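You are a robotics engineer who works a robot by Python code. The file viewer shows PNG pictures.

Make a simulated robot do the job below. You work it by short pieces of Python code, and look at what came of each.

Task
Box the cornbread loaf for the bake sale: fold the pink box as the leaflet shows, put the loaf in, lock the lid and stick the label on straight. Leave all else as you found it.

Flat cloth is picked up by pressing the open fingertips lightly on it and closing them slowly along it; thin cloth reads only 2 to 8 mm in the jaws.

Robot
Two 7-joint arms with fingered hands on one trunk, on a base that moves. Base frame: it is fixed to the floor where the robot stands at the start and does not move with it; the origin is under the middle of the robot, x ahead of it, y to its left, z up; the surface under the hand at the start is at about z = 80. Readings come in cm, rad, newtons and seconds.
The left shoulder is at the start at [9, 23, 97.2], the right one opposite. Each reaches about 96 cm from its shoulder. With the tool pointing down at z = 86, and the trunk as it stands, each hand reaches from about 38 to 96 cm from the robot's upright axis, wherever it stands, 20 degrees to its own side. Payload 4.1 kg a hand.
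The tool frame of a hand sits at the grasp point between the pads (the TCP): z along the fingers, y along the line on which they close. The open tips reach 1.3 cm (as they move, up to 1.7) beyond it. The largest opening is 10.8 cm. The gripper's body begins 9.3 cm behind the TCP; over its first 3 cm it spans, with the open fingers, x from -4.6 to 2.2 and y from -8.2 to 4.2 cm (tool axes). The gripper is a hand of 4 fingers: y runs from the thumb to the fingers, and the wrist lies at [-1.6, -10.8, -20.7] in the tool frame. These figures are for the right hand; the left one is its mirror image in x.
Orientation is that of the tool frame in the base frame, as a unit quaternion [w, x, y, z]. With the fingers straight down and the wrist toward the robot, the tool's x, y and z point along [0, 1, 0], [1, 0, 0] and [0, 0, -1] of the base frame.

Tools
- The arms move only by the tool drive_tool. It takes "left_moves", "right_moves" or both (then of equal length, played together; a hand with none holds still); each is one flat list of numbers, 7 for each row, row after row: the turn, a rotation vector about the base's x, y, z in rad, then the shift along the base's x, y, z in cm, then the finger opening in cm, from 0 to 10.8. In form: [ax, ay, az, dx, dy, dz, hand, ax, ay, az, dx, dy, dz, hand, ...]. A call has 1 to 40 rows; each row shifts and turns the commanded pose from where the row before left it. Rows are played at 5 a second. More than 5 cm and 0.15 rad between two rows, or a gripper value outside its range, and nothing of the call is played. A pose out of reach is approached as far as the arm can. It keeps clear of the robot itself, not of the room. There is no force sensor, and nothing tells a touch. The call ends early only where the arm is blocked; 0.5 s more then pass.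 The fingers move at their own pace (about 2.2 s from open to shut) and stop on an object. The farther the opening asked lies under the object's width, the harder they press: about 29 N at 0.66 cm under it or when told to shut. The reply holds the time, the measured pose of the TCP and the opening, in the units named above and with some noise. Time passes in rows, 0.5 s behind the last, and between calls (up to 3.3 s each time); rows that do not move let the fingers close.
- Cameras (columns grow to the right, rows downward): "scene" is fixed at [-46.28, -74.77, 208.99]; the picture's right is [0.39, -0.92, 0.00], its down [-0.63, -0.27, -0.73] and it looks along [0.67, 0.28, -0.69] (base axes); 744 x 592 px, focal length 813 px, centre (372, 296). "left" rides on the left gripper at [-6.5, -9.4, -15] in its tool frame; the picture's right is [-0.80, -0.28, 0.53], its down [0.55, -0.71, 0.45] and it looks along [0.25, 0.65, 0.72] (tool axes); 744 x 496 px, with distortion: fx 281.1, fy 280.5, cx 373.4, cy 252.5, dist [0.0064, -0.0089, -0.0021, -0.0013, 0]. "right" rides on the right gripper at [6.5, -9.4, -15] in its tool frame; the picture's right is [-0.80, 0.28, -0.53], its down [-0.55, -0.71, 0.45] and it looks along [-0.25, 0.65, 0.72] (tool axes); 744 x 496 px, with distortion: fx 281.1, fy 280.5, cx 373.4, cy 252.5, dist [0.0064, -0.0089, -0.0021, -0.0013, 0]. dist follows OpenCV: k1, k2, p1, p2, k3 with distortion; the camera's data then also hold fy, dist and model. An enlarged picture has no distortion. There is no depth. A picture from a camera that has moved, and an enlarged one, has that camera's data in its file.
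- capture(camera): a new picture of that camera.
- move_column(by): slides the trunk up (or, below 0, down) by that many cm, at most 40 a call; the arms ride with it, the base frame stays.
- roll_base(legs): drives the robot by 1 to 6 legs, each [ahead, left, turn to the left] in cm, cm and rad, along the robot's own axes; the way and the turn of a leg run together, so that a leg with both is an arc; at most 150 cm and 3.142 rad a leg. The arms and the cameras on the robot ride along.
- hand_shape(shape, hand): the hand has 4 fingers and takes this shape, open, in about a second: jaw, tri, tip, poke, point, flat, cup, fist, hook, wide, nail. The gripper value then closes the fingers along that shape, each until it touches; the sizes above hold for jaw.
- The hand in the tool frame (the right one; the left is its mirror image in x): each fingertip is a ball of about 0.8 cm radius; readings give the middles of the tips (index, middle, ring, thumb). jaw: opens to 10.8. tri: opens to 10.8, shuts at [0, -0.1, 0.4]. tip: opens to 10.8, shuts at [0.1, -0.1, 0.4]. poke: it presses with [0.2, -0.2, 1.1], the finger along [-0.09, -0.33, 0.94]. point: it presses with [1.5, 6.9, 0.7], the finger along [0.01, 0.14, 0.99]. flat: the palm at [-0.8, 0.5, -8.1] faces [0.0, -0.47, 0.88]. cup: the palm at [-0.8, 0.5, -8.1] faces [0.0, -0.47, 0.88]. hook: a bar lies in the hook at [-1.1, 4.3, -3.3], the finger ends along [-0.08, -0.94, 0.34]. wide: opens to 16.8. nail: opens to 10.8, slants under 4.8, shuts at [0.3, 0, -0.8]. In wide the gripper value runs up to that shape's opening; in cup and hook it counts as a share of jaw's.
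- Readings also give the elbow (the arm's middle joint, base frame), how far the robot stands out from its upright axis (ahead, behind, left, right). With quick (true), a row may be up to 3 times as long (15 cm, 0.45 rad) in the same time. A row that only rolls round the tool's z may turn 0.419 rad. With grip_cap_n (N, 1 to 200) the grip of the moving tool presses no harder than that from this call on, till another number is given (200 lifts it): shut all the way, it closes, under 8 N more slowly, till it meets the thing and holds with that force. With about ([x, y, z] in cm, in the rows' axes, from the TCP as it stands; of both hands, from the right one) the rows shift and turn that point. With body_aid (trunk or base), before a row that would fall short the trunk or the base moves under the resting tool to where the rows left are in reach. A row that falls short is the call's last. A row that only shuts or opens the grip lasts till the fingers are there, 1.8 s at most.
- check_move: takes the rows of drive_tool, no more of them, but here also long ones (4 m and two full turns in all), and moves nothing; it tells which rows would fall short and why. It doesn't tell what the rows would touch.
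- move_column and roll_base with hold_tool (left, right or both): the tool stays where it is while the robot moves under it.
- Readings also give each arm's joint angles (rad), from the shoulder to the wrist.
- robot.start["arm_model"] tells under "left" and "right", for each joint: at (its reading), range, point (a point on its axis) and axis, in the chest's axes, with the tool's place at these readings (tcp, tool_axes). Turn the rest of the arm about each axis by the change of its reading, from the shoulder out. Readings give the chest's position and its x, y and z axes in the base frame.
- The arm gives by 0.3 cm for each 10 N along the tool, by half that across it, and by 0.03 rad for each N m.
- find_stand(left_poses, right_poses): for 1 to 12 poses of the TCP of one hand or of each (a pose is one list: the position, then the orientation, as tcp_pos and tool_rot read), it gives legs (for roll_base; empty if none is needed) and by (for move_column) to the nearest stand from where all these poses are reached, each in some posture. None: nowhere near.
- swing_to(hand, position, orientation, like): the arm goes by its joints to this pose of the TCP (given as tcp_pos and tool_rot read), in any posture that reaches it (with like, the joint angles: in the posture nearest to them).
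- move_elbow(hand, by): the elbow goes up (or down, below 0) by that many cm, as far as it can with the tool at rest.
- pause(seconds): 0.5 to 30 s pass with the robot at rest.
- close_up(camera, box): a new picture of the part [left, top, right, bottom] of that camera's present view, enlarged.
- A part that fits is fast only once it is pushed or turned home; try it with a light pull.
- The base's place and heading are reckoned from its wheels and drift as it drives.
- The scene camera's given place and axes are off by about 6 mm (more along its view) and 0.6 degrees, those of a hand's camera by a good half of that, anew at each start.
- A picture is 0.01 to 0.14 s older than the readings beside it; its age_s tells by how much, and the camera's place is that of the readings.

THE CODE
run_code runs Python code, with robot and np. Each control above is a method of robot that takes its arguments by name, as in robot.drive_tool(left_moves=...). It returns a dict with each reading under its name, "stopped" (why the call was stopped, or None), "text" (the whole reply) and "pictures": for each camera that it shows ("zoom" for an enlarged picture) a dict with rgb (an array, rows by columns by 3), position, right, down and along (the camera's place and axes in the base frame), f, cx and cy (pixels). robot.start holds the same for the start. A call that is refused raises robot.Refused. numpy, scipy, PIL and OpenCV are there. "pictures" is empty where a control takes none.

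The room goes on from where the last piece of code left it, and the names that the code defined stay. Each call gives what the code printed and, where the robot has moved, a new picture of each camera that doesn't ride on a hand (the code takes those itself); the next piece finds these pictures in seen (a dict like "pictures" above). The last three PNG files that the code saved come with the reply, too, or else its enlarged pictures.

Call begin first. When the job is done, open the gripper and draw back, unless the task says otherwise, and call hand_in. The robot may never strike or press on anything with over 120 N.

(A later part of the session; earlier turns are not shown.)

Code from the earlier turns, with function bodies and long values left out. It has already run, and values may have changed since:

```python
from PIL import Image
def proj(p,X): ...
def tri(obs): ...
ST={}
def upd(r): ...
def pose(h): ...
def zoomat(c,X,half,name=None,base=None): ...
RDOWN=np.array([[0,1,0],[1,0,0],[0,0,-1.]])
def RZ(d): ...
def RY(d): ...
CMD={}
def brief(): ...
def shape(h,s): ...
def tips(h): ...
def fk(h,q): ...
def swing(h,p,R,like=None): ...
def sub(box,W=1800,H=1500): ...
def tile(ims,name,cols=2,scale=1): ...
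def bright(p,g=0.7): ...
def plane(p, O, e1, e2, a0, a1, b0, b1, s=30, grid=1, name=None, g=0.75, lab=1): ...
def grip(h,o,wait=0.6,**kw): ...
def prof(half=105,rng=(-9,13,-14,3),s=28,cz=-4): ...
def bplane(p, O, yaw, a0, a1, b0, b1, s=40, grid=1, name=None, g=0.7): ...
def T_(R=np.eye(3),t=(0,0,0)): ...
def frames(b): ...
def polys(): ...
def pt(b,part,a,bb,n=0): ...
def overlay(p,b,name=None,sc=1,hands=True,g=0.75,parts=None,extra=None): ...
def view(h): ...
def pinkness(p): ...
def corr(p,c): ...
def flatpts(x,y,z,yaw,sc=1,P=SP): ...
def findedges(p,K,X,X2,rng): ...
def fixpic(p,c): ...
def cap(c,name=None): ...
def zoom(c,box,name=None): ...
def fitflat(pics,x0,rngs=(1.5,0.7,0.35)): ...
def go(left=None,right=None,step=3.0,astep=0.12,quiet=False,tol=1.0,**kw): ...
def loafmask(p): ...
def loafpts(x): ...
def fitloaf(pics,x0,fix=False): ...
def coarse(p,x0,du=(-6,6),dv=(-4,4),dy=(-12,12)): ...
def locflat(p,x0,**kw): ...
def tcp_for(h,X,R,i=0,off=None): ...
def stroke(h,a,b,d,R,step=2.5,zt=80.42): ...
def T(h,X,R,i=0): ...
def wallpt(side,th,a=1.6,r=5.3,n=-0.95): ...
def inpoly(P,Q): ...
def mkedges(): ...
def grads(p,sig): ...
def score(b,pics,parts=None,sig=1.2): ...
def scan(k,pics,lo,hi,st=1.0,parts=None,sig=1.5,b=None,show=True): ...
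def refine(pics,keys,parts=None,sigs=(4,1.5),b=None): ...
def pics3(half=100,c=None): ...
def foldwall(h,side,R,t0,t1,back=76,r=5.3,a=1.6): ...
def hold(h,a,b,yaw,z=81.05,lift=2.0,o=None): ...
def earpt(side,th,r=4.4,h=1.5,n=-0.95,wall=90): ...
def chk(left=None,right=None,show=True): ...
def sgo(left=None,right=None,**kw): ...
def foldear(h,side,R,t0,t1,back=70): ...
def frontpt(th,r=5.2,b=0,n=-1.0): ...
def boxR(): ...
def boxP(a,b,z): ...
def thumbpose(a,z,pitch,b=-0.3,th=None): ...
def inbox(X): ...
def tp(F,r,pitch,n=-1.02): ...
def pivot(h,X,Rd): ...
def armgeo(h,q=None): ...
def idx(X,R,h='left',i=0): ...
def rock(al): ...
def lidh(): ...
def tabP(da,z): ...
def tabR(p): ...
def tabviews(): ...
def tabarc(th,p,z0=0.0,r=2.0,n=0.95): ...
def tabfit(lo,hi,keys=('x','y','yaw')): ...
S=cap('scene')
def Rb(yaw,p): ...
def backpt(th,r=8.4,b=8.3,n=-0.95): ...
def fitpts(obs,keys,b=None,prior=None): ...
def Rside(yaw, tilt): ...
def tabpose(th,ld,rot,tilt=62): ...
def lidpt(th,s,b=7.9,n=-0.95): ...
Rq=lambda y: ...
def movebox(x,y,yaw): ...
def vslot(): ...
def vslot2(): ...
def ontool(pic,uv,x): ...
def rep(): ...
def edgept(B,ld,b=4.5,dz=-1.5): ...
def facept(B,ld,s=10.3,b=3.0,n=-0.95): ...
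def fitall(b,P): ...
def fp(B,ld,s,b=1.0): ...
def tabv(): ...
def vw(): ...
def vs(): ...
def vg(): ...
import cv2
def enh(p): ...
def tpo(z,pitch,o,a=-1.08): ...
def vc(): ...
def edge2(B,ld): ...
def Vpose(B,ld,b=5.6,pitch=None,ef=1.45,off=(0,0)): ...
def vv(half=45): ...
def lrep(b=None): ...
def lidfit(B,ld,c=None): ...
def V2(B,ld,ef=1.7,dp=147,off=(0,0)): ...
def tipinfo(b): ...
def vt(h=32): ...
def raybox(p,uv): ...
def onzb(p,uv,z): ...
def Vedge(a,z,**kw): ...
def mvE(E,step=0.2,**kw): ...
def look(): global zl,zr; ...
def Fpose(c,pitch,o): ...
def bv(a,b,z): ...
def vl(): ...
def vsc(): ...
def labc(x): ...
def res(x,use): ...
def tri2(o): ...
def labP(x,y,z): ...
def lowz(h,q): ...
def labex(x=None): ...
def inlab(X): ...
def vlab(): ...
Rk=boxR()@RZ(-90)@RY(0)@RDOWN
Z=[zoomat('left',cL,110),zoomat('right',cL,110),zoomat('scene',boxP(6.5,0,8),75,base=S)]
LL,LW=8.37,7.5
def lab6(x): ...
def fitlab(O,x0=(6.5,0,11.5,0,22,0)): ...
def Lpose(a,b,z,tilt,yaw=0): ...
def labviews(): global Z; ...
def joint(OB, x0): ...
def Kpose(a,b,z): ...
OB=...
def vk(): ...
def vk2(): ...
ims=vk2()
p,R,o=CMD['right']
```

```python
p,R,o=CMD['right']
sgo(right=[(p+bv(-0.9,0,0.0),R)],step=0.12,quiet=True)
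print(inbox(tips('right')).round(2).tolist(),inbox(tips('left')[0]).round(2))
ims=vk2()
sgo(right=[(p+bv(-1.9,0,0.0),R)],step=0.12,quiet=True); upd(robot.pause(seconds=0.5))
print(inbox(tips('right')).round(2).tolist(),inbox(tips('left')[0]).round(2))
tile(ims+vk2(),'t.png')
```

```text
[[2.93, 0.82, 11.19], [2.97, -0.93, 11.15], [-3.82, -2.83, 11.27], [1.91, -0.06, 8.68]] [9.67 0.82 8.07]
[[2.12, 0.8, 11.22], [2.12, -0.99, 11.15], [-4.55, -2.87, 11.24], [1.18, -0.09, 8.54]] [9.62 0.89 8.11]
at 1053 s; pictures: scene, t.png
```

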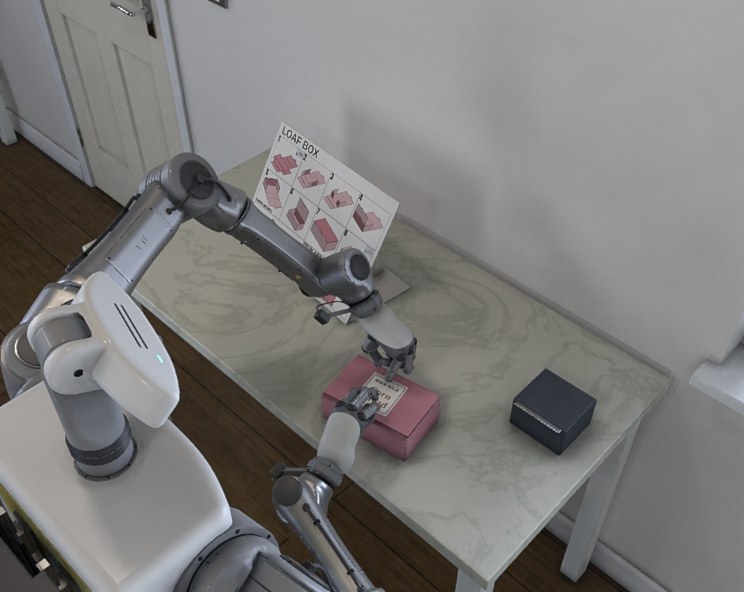

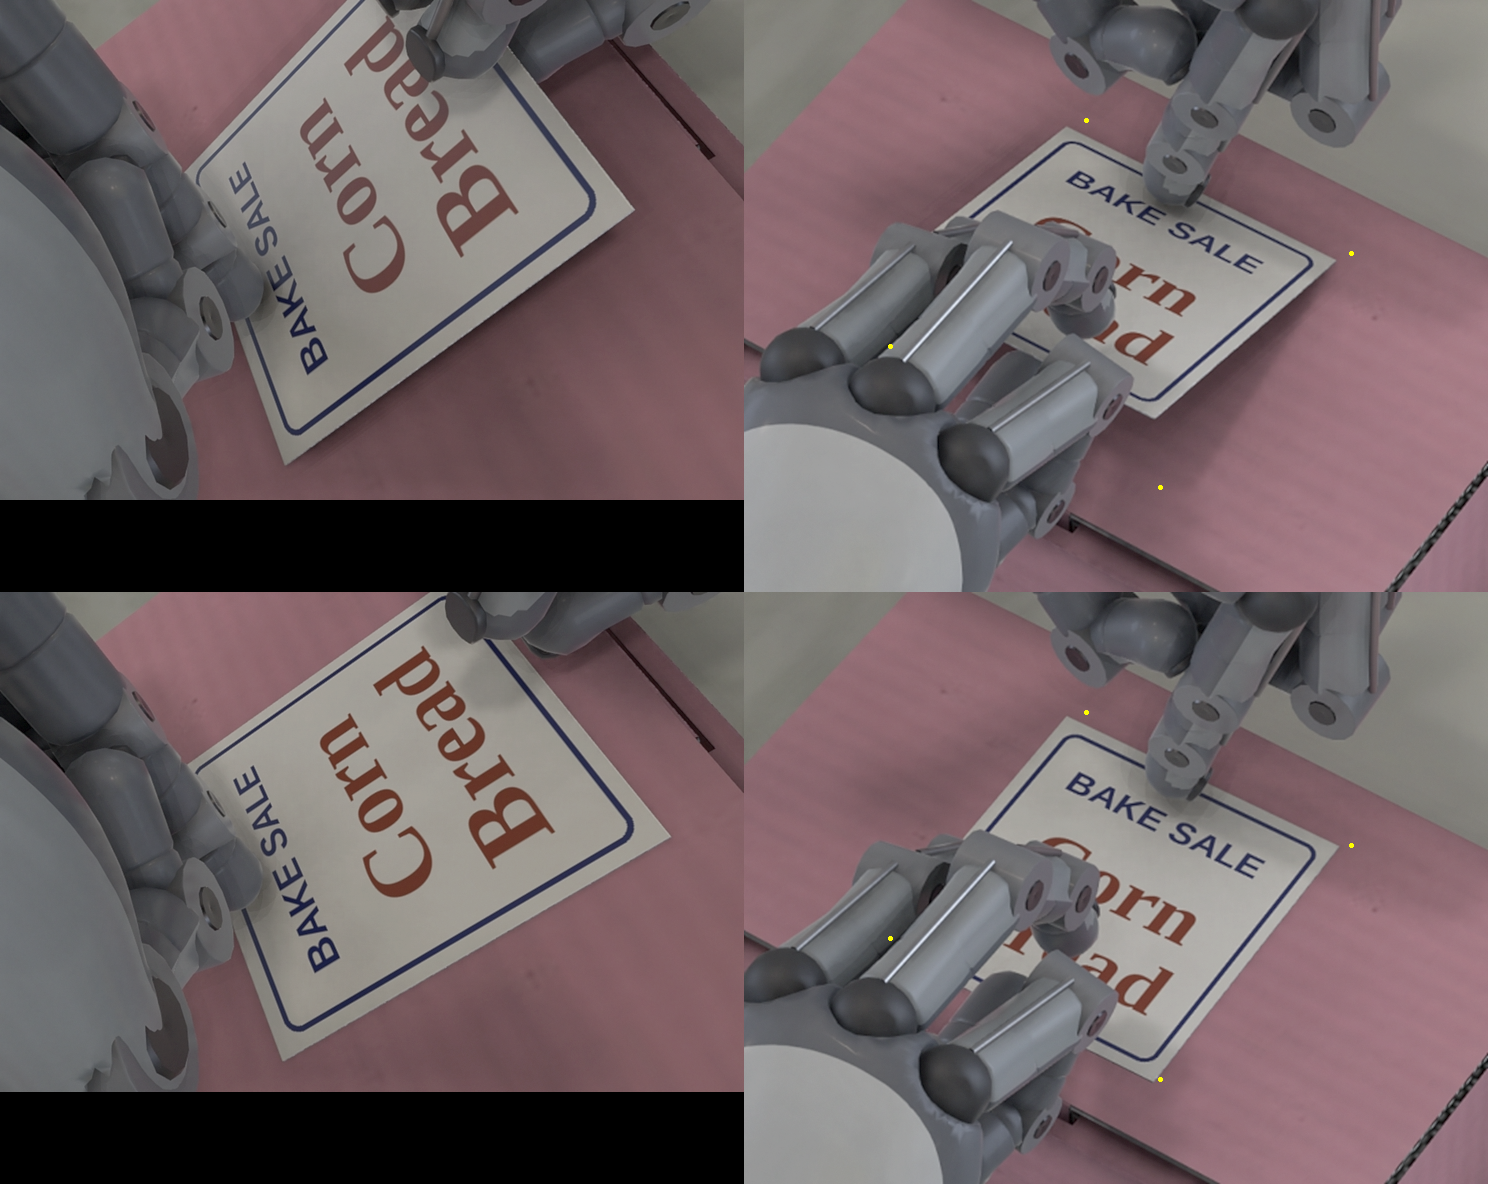

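```python
p,R,o=CMD['right']; pl,Rl_,ol=CMD['left']
sgo(right=[(p+bv(-2,0,1.0),R)],left=[(pl+[0,0,1.5],Rl_)],step=0.5,quiet=True)
sgo(right=[(p+bv(-3,-10,5),R),(boxP(3,-19,15),boxR()@RY(-60)@RDOWN)],left=[(boxP(12,5,13),Rk),(boxP(14,5,15),boxR()@RZ(-90)@RY(12)@RDOWN)],step=2,quiet=True); upd(robot.pause(seconds=0.5))
def lidviews():
    global Z
    Z=[zoomat('left',boxP(6.5,0.5,7),150),zoomat('scene',boxP(6.5,0,7),70,base=S)]
    return [overlay(p,None,hands=False) for p in Z]
tile(lidviews(),'t.png')
```

```text
at 1058 s; pictures: scene, t.png
```

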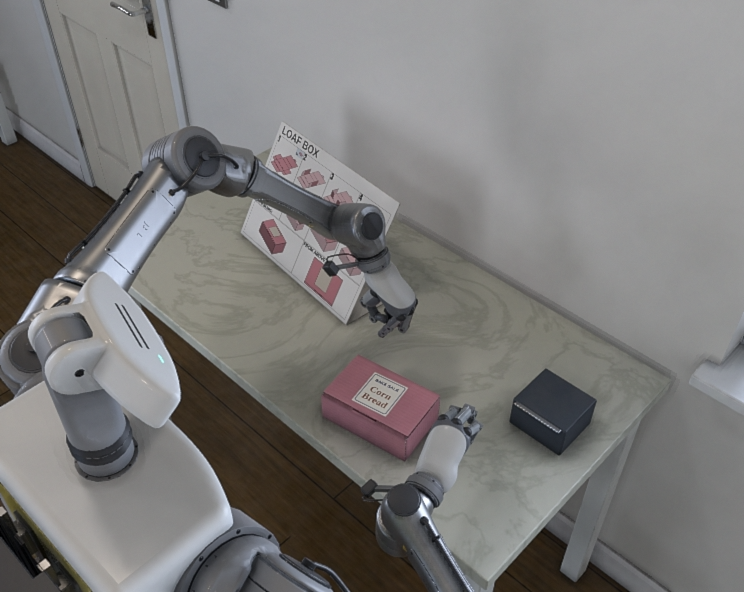

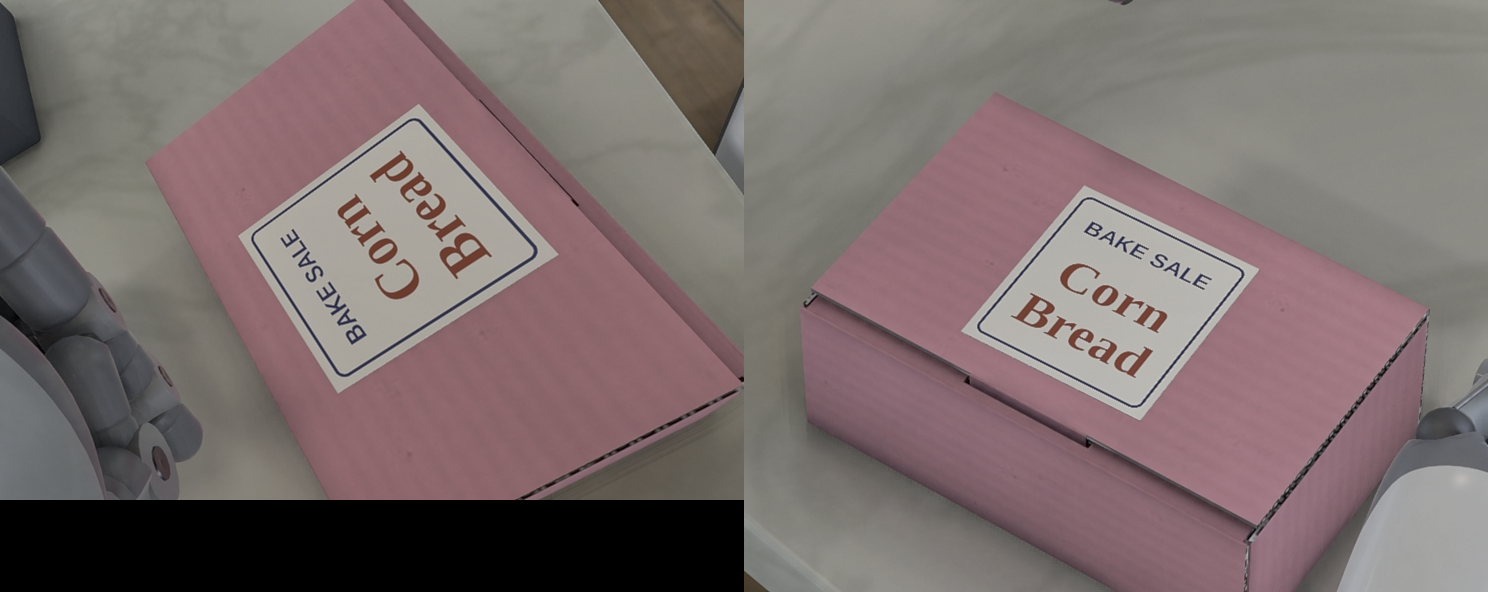

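```python
def labfromscene(lid,lab):
    H=cv2.getPerspectiveTransform(np.float32(lid),np.float32([(6,9.62),(6,-9.62),(-6,-9.62),(-6,9.62)]))
    Q=cv2.perspectiveTransform(np.float32([lab]),H)[0]; c=Q.mean(0)
    e1=(Q[0]+Q[1]-Q[2]-Q[3])/2; e2=(Q[0]+Q[3]-Q[1]-Q[2])/2
    print('centre',c.round(2),'size',np.linalg.norm(e1).round(2),np.linalg.norm(e2).round(2),'angle',np.degrees(np.arctan2(e1[1],e1[0])).round(2),np.degrees(np.arctan2(-e2[0],e2[1])).round(2))
labfromscene([(251,92),(686,309),(513,525),(68,289)],[(340,185),(515,268),(396,419),(218,331)])
for u in[(146,162),(739,387),(239,237),(337,392),(558,254),(420,104)]: print(onzb(Z[0],u,7.05).round(2))
tile([overlay(zoomat('left',boxP(2.3,3.7,7),25),None,hands=False),overlay(zoomat('scene',boxP(2.3,-3.7,7),12,base=S),None,hands=False),overlay(zoomat('right',boxP(4,-4,7),120),None,hands=False)],'t.png')
```

```text
centre [-0.2   0.26] size 8.48 7.59 angle 1.67 1.64
[12.29 -9.09  7.05]
[0.61 9.96 7.05]
[10.41 -3.1   7.05]
[10.25  4.36  7.05]
[1.84 4.16 7.05]
[ 1.99 -3.39  7.05]
at 1058 s; pictures: t.png
```

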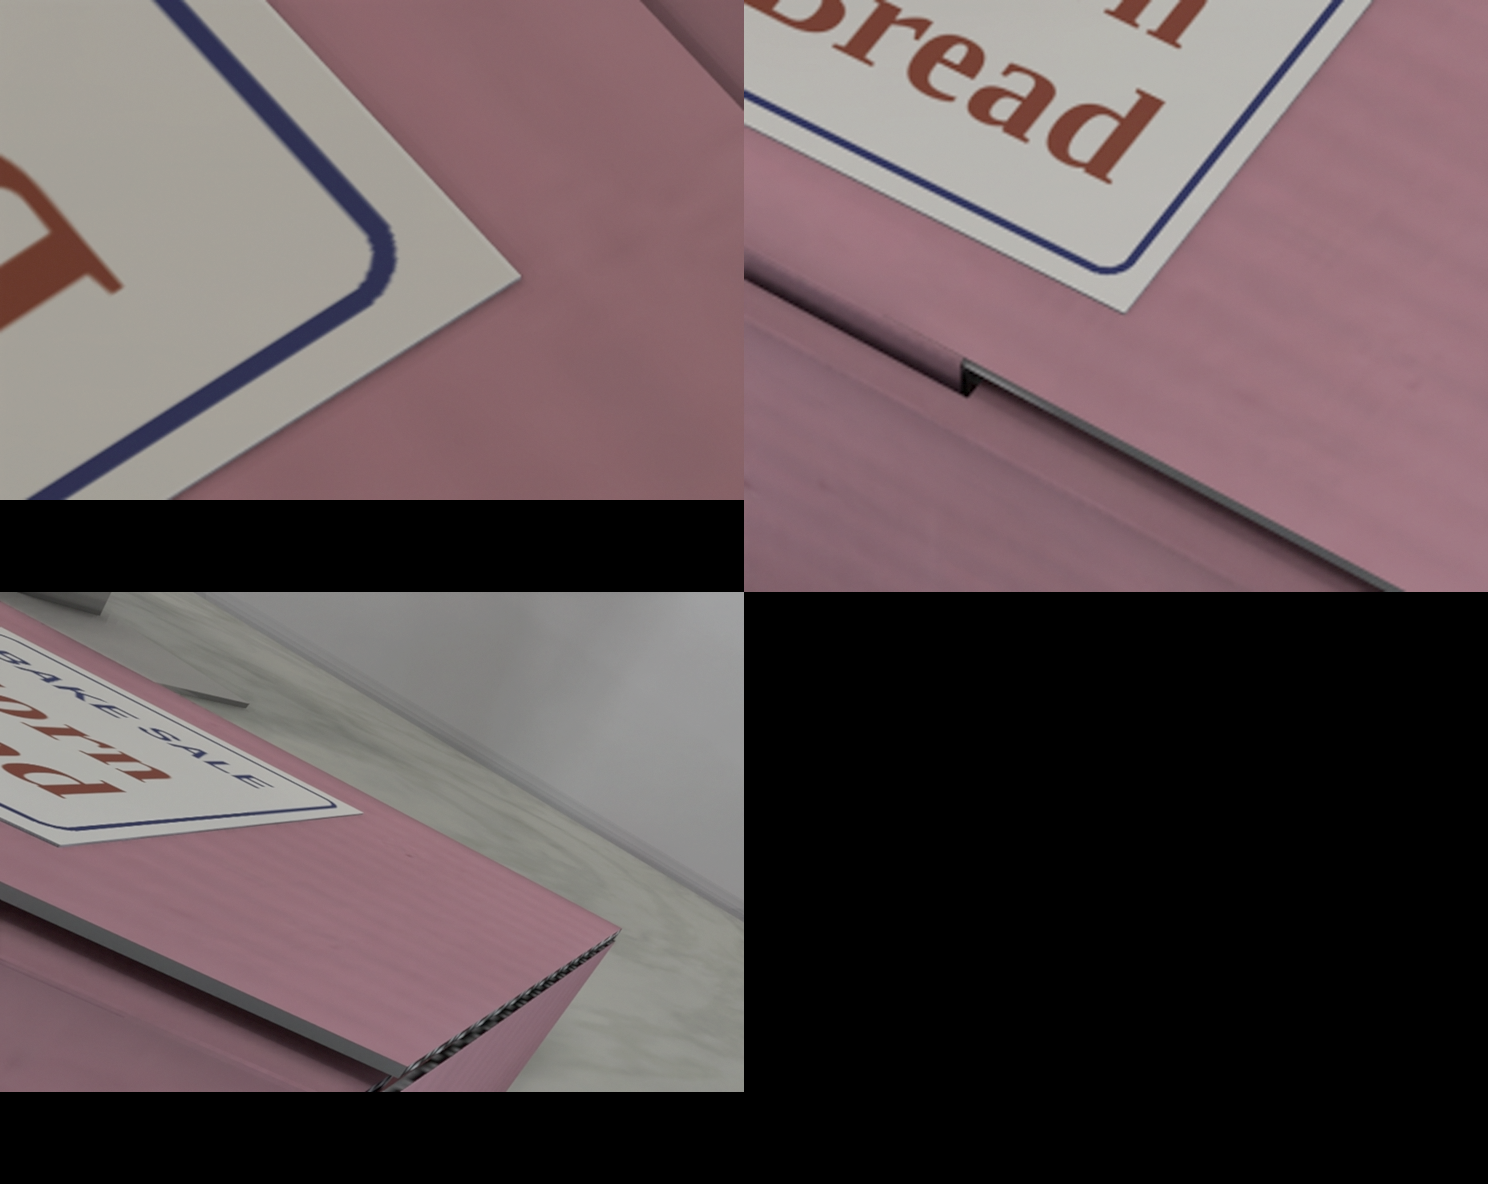

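```python
TK=np.array(ST['left_fingertips'][0]); print(TK)
sgo(left=[Kpose(8,2,11),Kpose(6.1,0.75,9.0),Kpose(6.1,0.75,8.3)],step=1.0,quiet=True)
ims=[]
for z,b_ in((8.0,0.72),(7.75,0.55),(7.5,0.35)):
    sgo(left=[Kpose(6.1,b_,z)],step=0.12,quiet=True); print(inbox(tips('left')[0]).round(2),ST['left_fingertips'][0],((pose('left')[0]-CMD['left'][0])@boxR()).round(2))
upd(robot.pause(seconds=1.5)); print(inbox(tips('left')[0]).round(2),ST['left_fingertips'][0],((pose('left')[0]-CMD['left'][0])@boxR()).round(2))
ims+=lidviews()
sgo(left=[Kpose(6.1,0.6,8.1),Kpose(6.1,0.6,9.2)],step=0.25,quiet=True)
ims+=lidviews()
tile(ims,'t.png')
```

```text
[-0.32  0.04  0.29]
[6.22 0.68 8.12] [-0.32, 0.04, 0.29] [ 0.12 -0.04  0.12]
[6.16 0.46 7.74] [-0.37, -0.11, 0.32] [ 0.11 -0.24  0.02]
[6.1  0.39 7.71] [-0.37, -0.11, 0.32] [ 0.05 -0.11  0.24]
[6.33 0.31 7.82] [-0.18, 0.02, 0.32] [ 0.09 -0.06  0.35]
at 1067 s; pictures: scene, t.png
```

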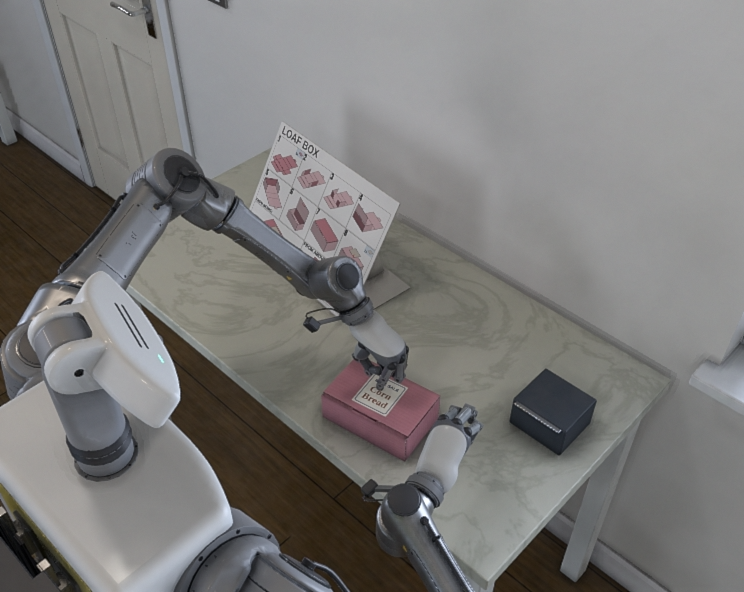

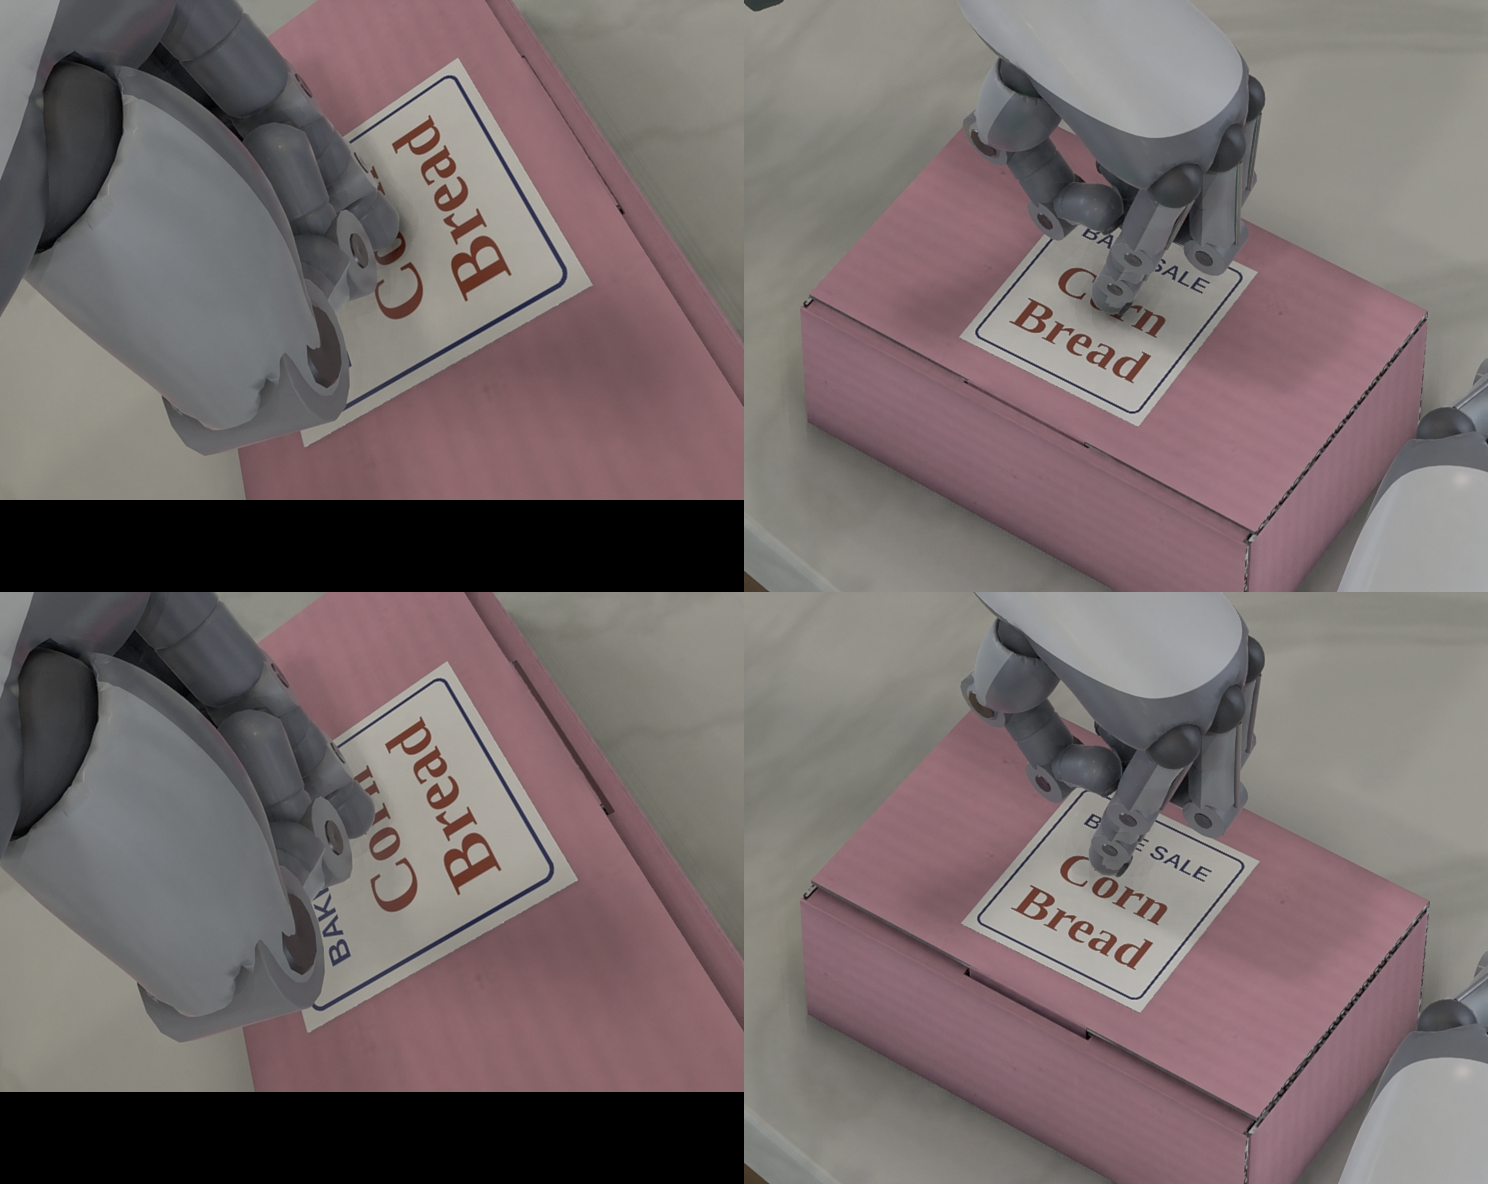

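```python
for a_,b_ in((9.0,3.2),(9.0,-1.8),(3.2,-1.9),(3.2,3.1)):
    sgo(left=[Kpose(a_,b_,9.2),Kpose(a_,b_,8.3)],step=1.5,quiet=True)
    sgo(left=[Kpose(a_,b_-0.1,7.5)],step=0.15,quiet=True); upd(robot.pause(seconds=0.8))
    print(inbox(tips('left')[0]).round(2),((pose('left')[0]-CMD['left'][0])@boxR()).round(2))
    sgo(left=[Kpose(a_,b_,8.2),Kpose(a_,b_,9.2)],step=0.3,quiet=True)
sgo(left=[(boxP(8,5,13),Rk),(boxP(14,5,15),boxR()@RZ(-90)@RY(12)@RDOWN)],step=2,quiet=True); upd(robot.pause(seconds=1.0))
tile(lidviews()+[overlay(zoomat('right',boxP(2,-4,5),130),None,hands=False)],'t.png')
```

```text
[9.1  3.16 7.72] [-0.01 -0.03  0.27]
[ 9.14 -1.97  7.69] [ 0.13 -0.2   0.21]
[ 3.68 -2.15  7.66] [ 0.36 -0.19  0.21]
[3.34 2.95 7.81] [ 0.12 -0.23  0.21]
at 1093 s; pictures: scene, t.png
```

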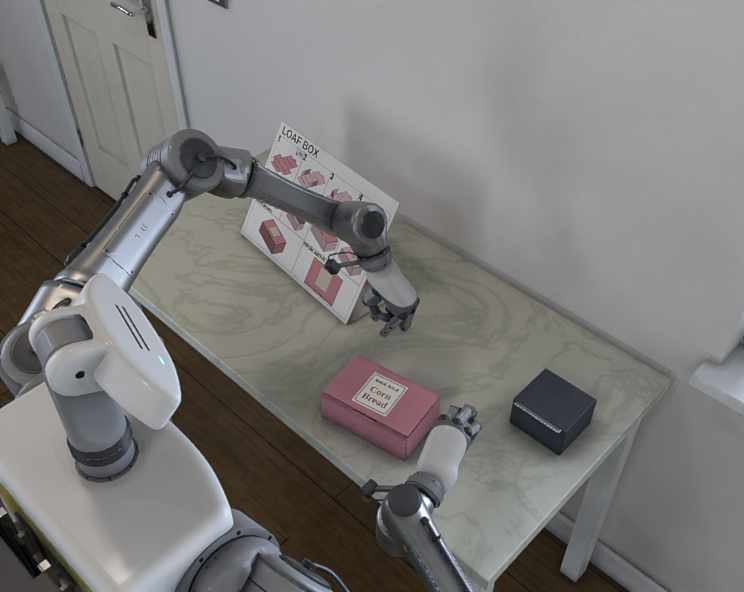

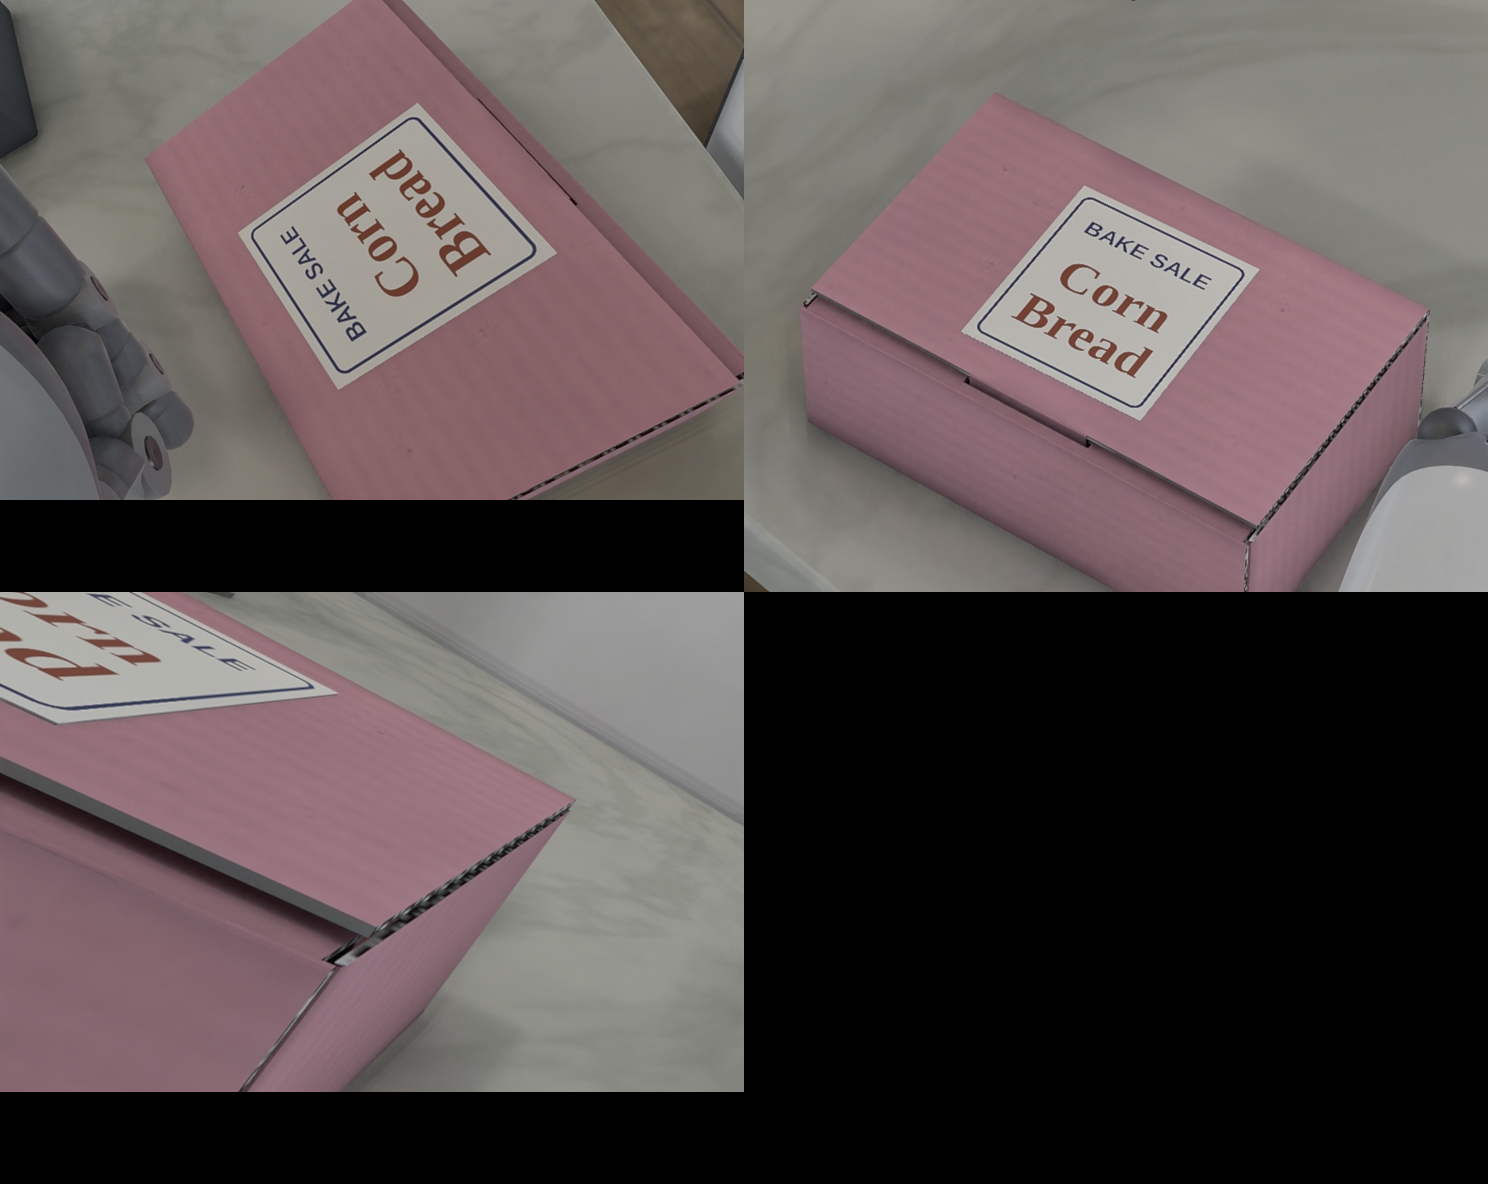

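```python
sgo(left=[(boxP(8,14,21),boxR()@RZ(-60)@RDOWN),(np.array([2,16,104.]),RZ(-25)@RY(-10)@RDOWN)],right=[(boxP(0,-23,20),boxR()@RY(-60)@RDOWN),(np.array([8,-34,102.]),RZ(0)@RY(-62)@RDOWN)],step=2.5,quiet=True)
shape('left','jaw'); shape('right','jaw'); CMD['left'][2]=10.8; CMD['right'][2]=10.8
go(left=[(None,None,10.8)],right=[(None,None,10.8)],quiet=True,grip_cap_n=200)
a0=vsc()
upd(robot.pause(seconds=15)); brief()
a1=vsc()
d=np.abs(np.asarray(a0,float)-np.asarray(a1,float)).mean(2); print('max change (blurred)',cv2.GaussianBlur(d,(0,0),2).max().round(1))
now=cap('scene'); st=robot.start['pictures']['scene']['rgb']
Image.fromarray(np.concatenate([st,now['rgb']],1)).save('c.png')
tile([a1,overlay(zoomat('scene',boxP(6.5,0,4),85,base=S),None,hands=False),overlay(zoomat('left',boxP(6,0,4),110),None,hands=False),overlay(zoomat('right',boxP(6,0,4),110),None,hands=False)],'t.png')
```

```text
left jaw 10.41 [[-0.79, 5.96, 0.39], [1.03, 5.94, 0.38], [2.8, 5.69, 0.25], [0.72, -5.79, 0.34]]
right jaw 10.64 [[0.73, 5.98, 0.37], [-0.92, 5.83, 0.52], [-2.84, 5.54, 0.19], [-0.71, -6.08, 0.22]]
left tcp [  2.22  15.88 104.03] err [ 0.22 -0.12  0.03] rot err [-0.3 -0.2 -0.1] open 10.4 jaw q [ 1.9   1.66 -2.5   2.38  0.01 -0.4   1.7 ] elb [-30.  45. 140.]
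right tcp [  8.03 -34.07 101.9 ] err [ 0.03 -0.07 -0.1 ] rot err [-0.2  0.1  0. ] open 10.24 jaw q [ 0.36  0.98 -0.84  2.46  2.37  1.25 -1.7 ] elb [-29. -67. 105.]
max change (blurred) 4.0
at 1114 s; pictures: scene, c.png, t.png
```

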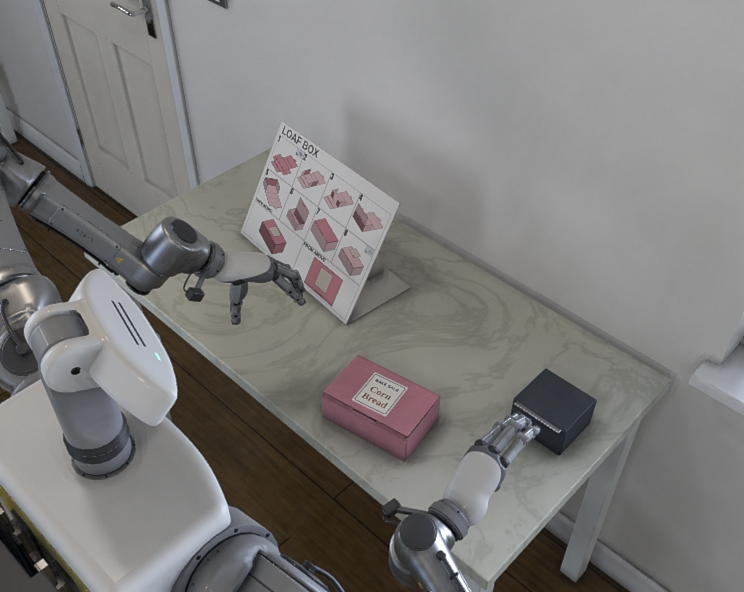

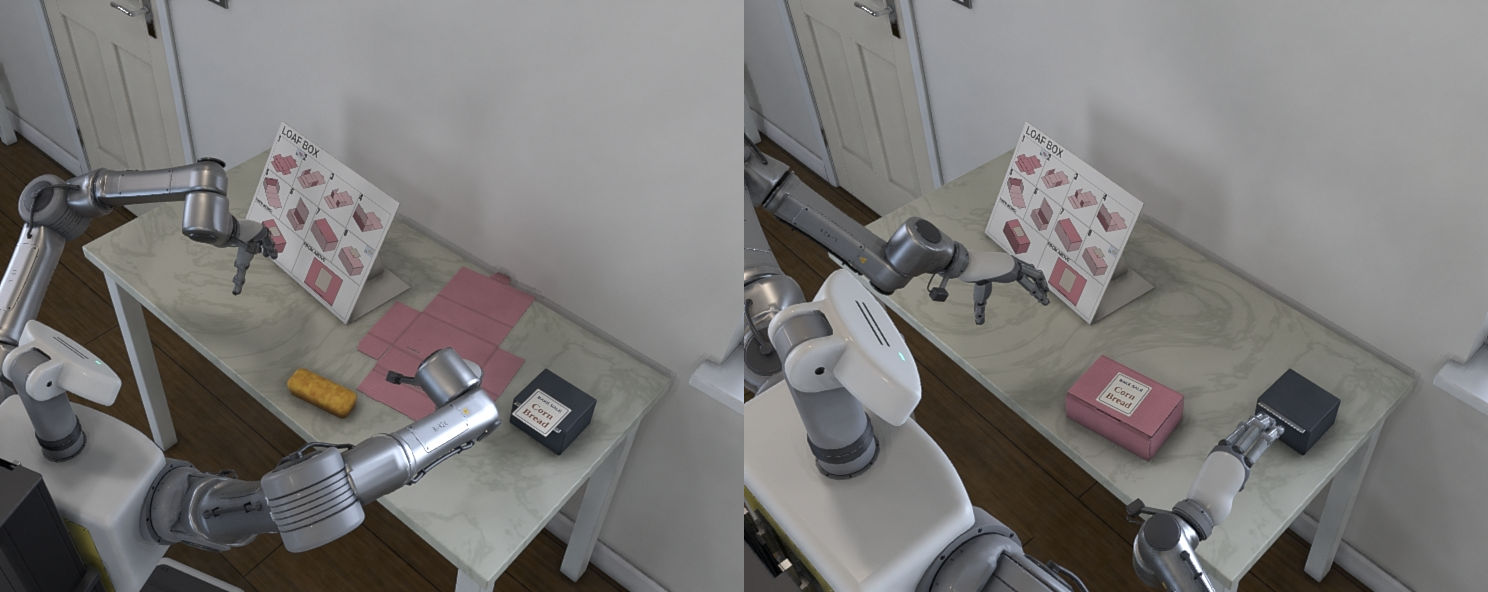

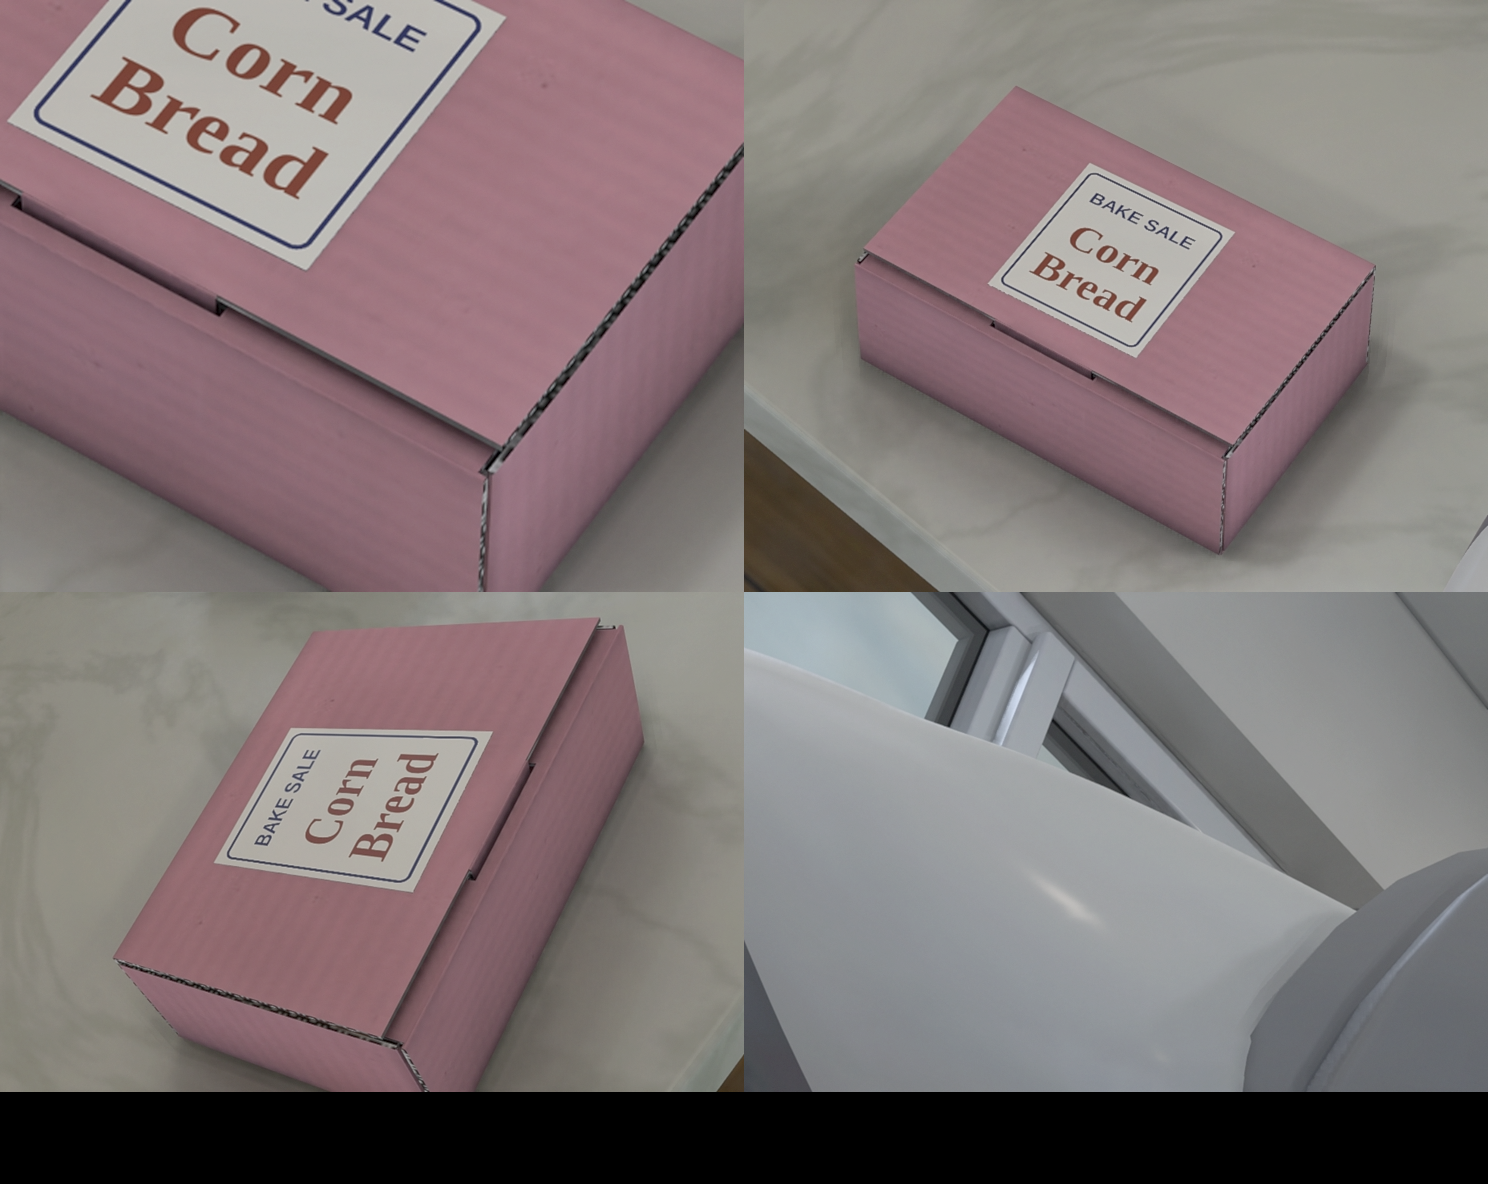

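Request:
hand_in()

```text
Handed in.
```

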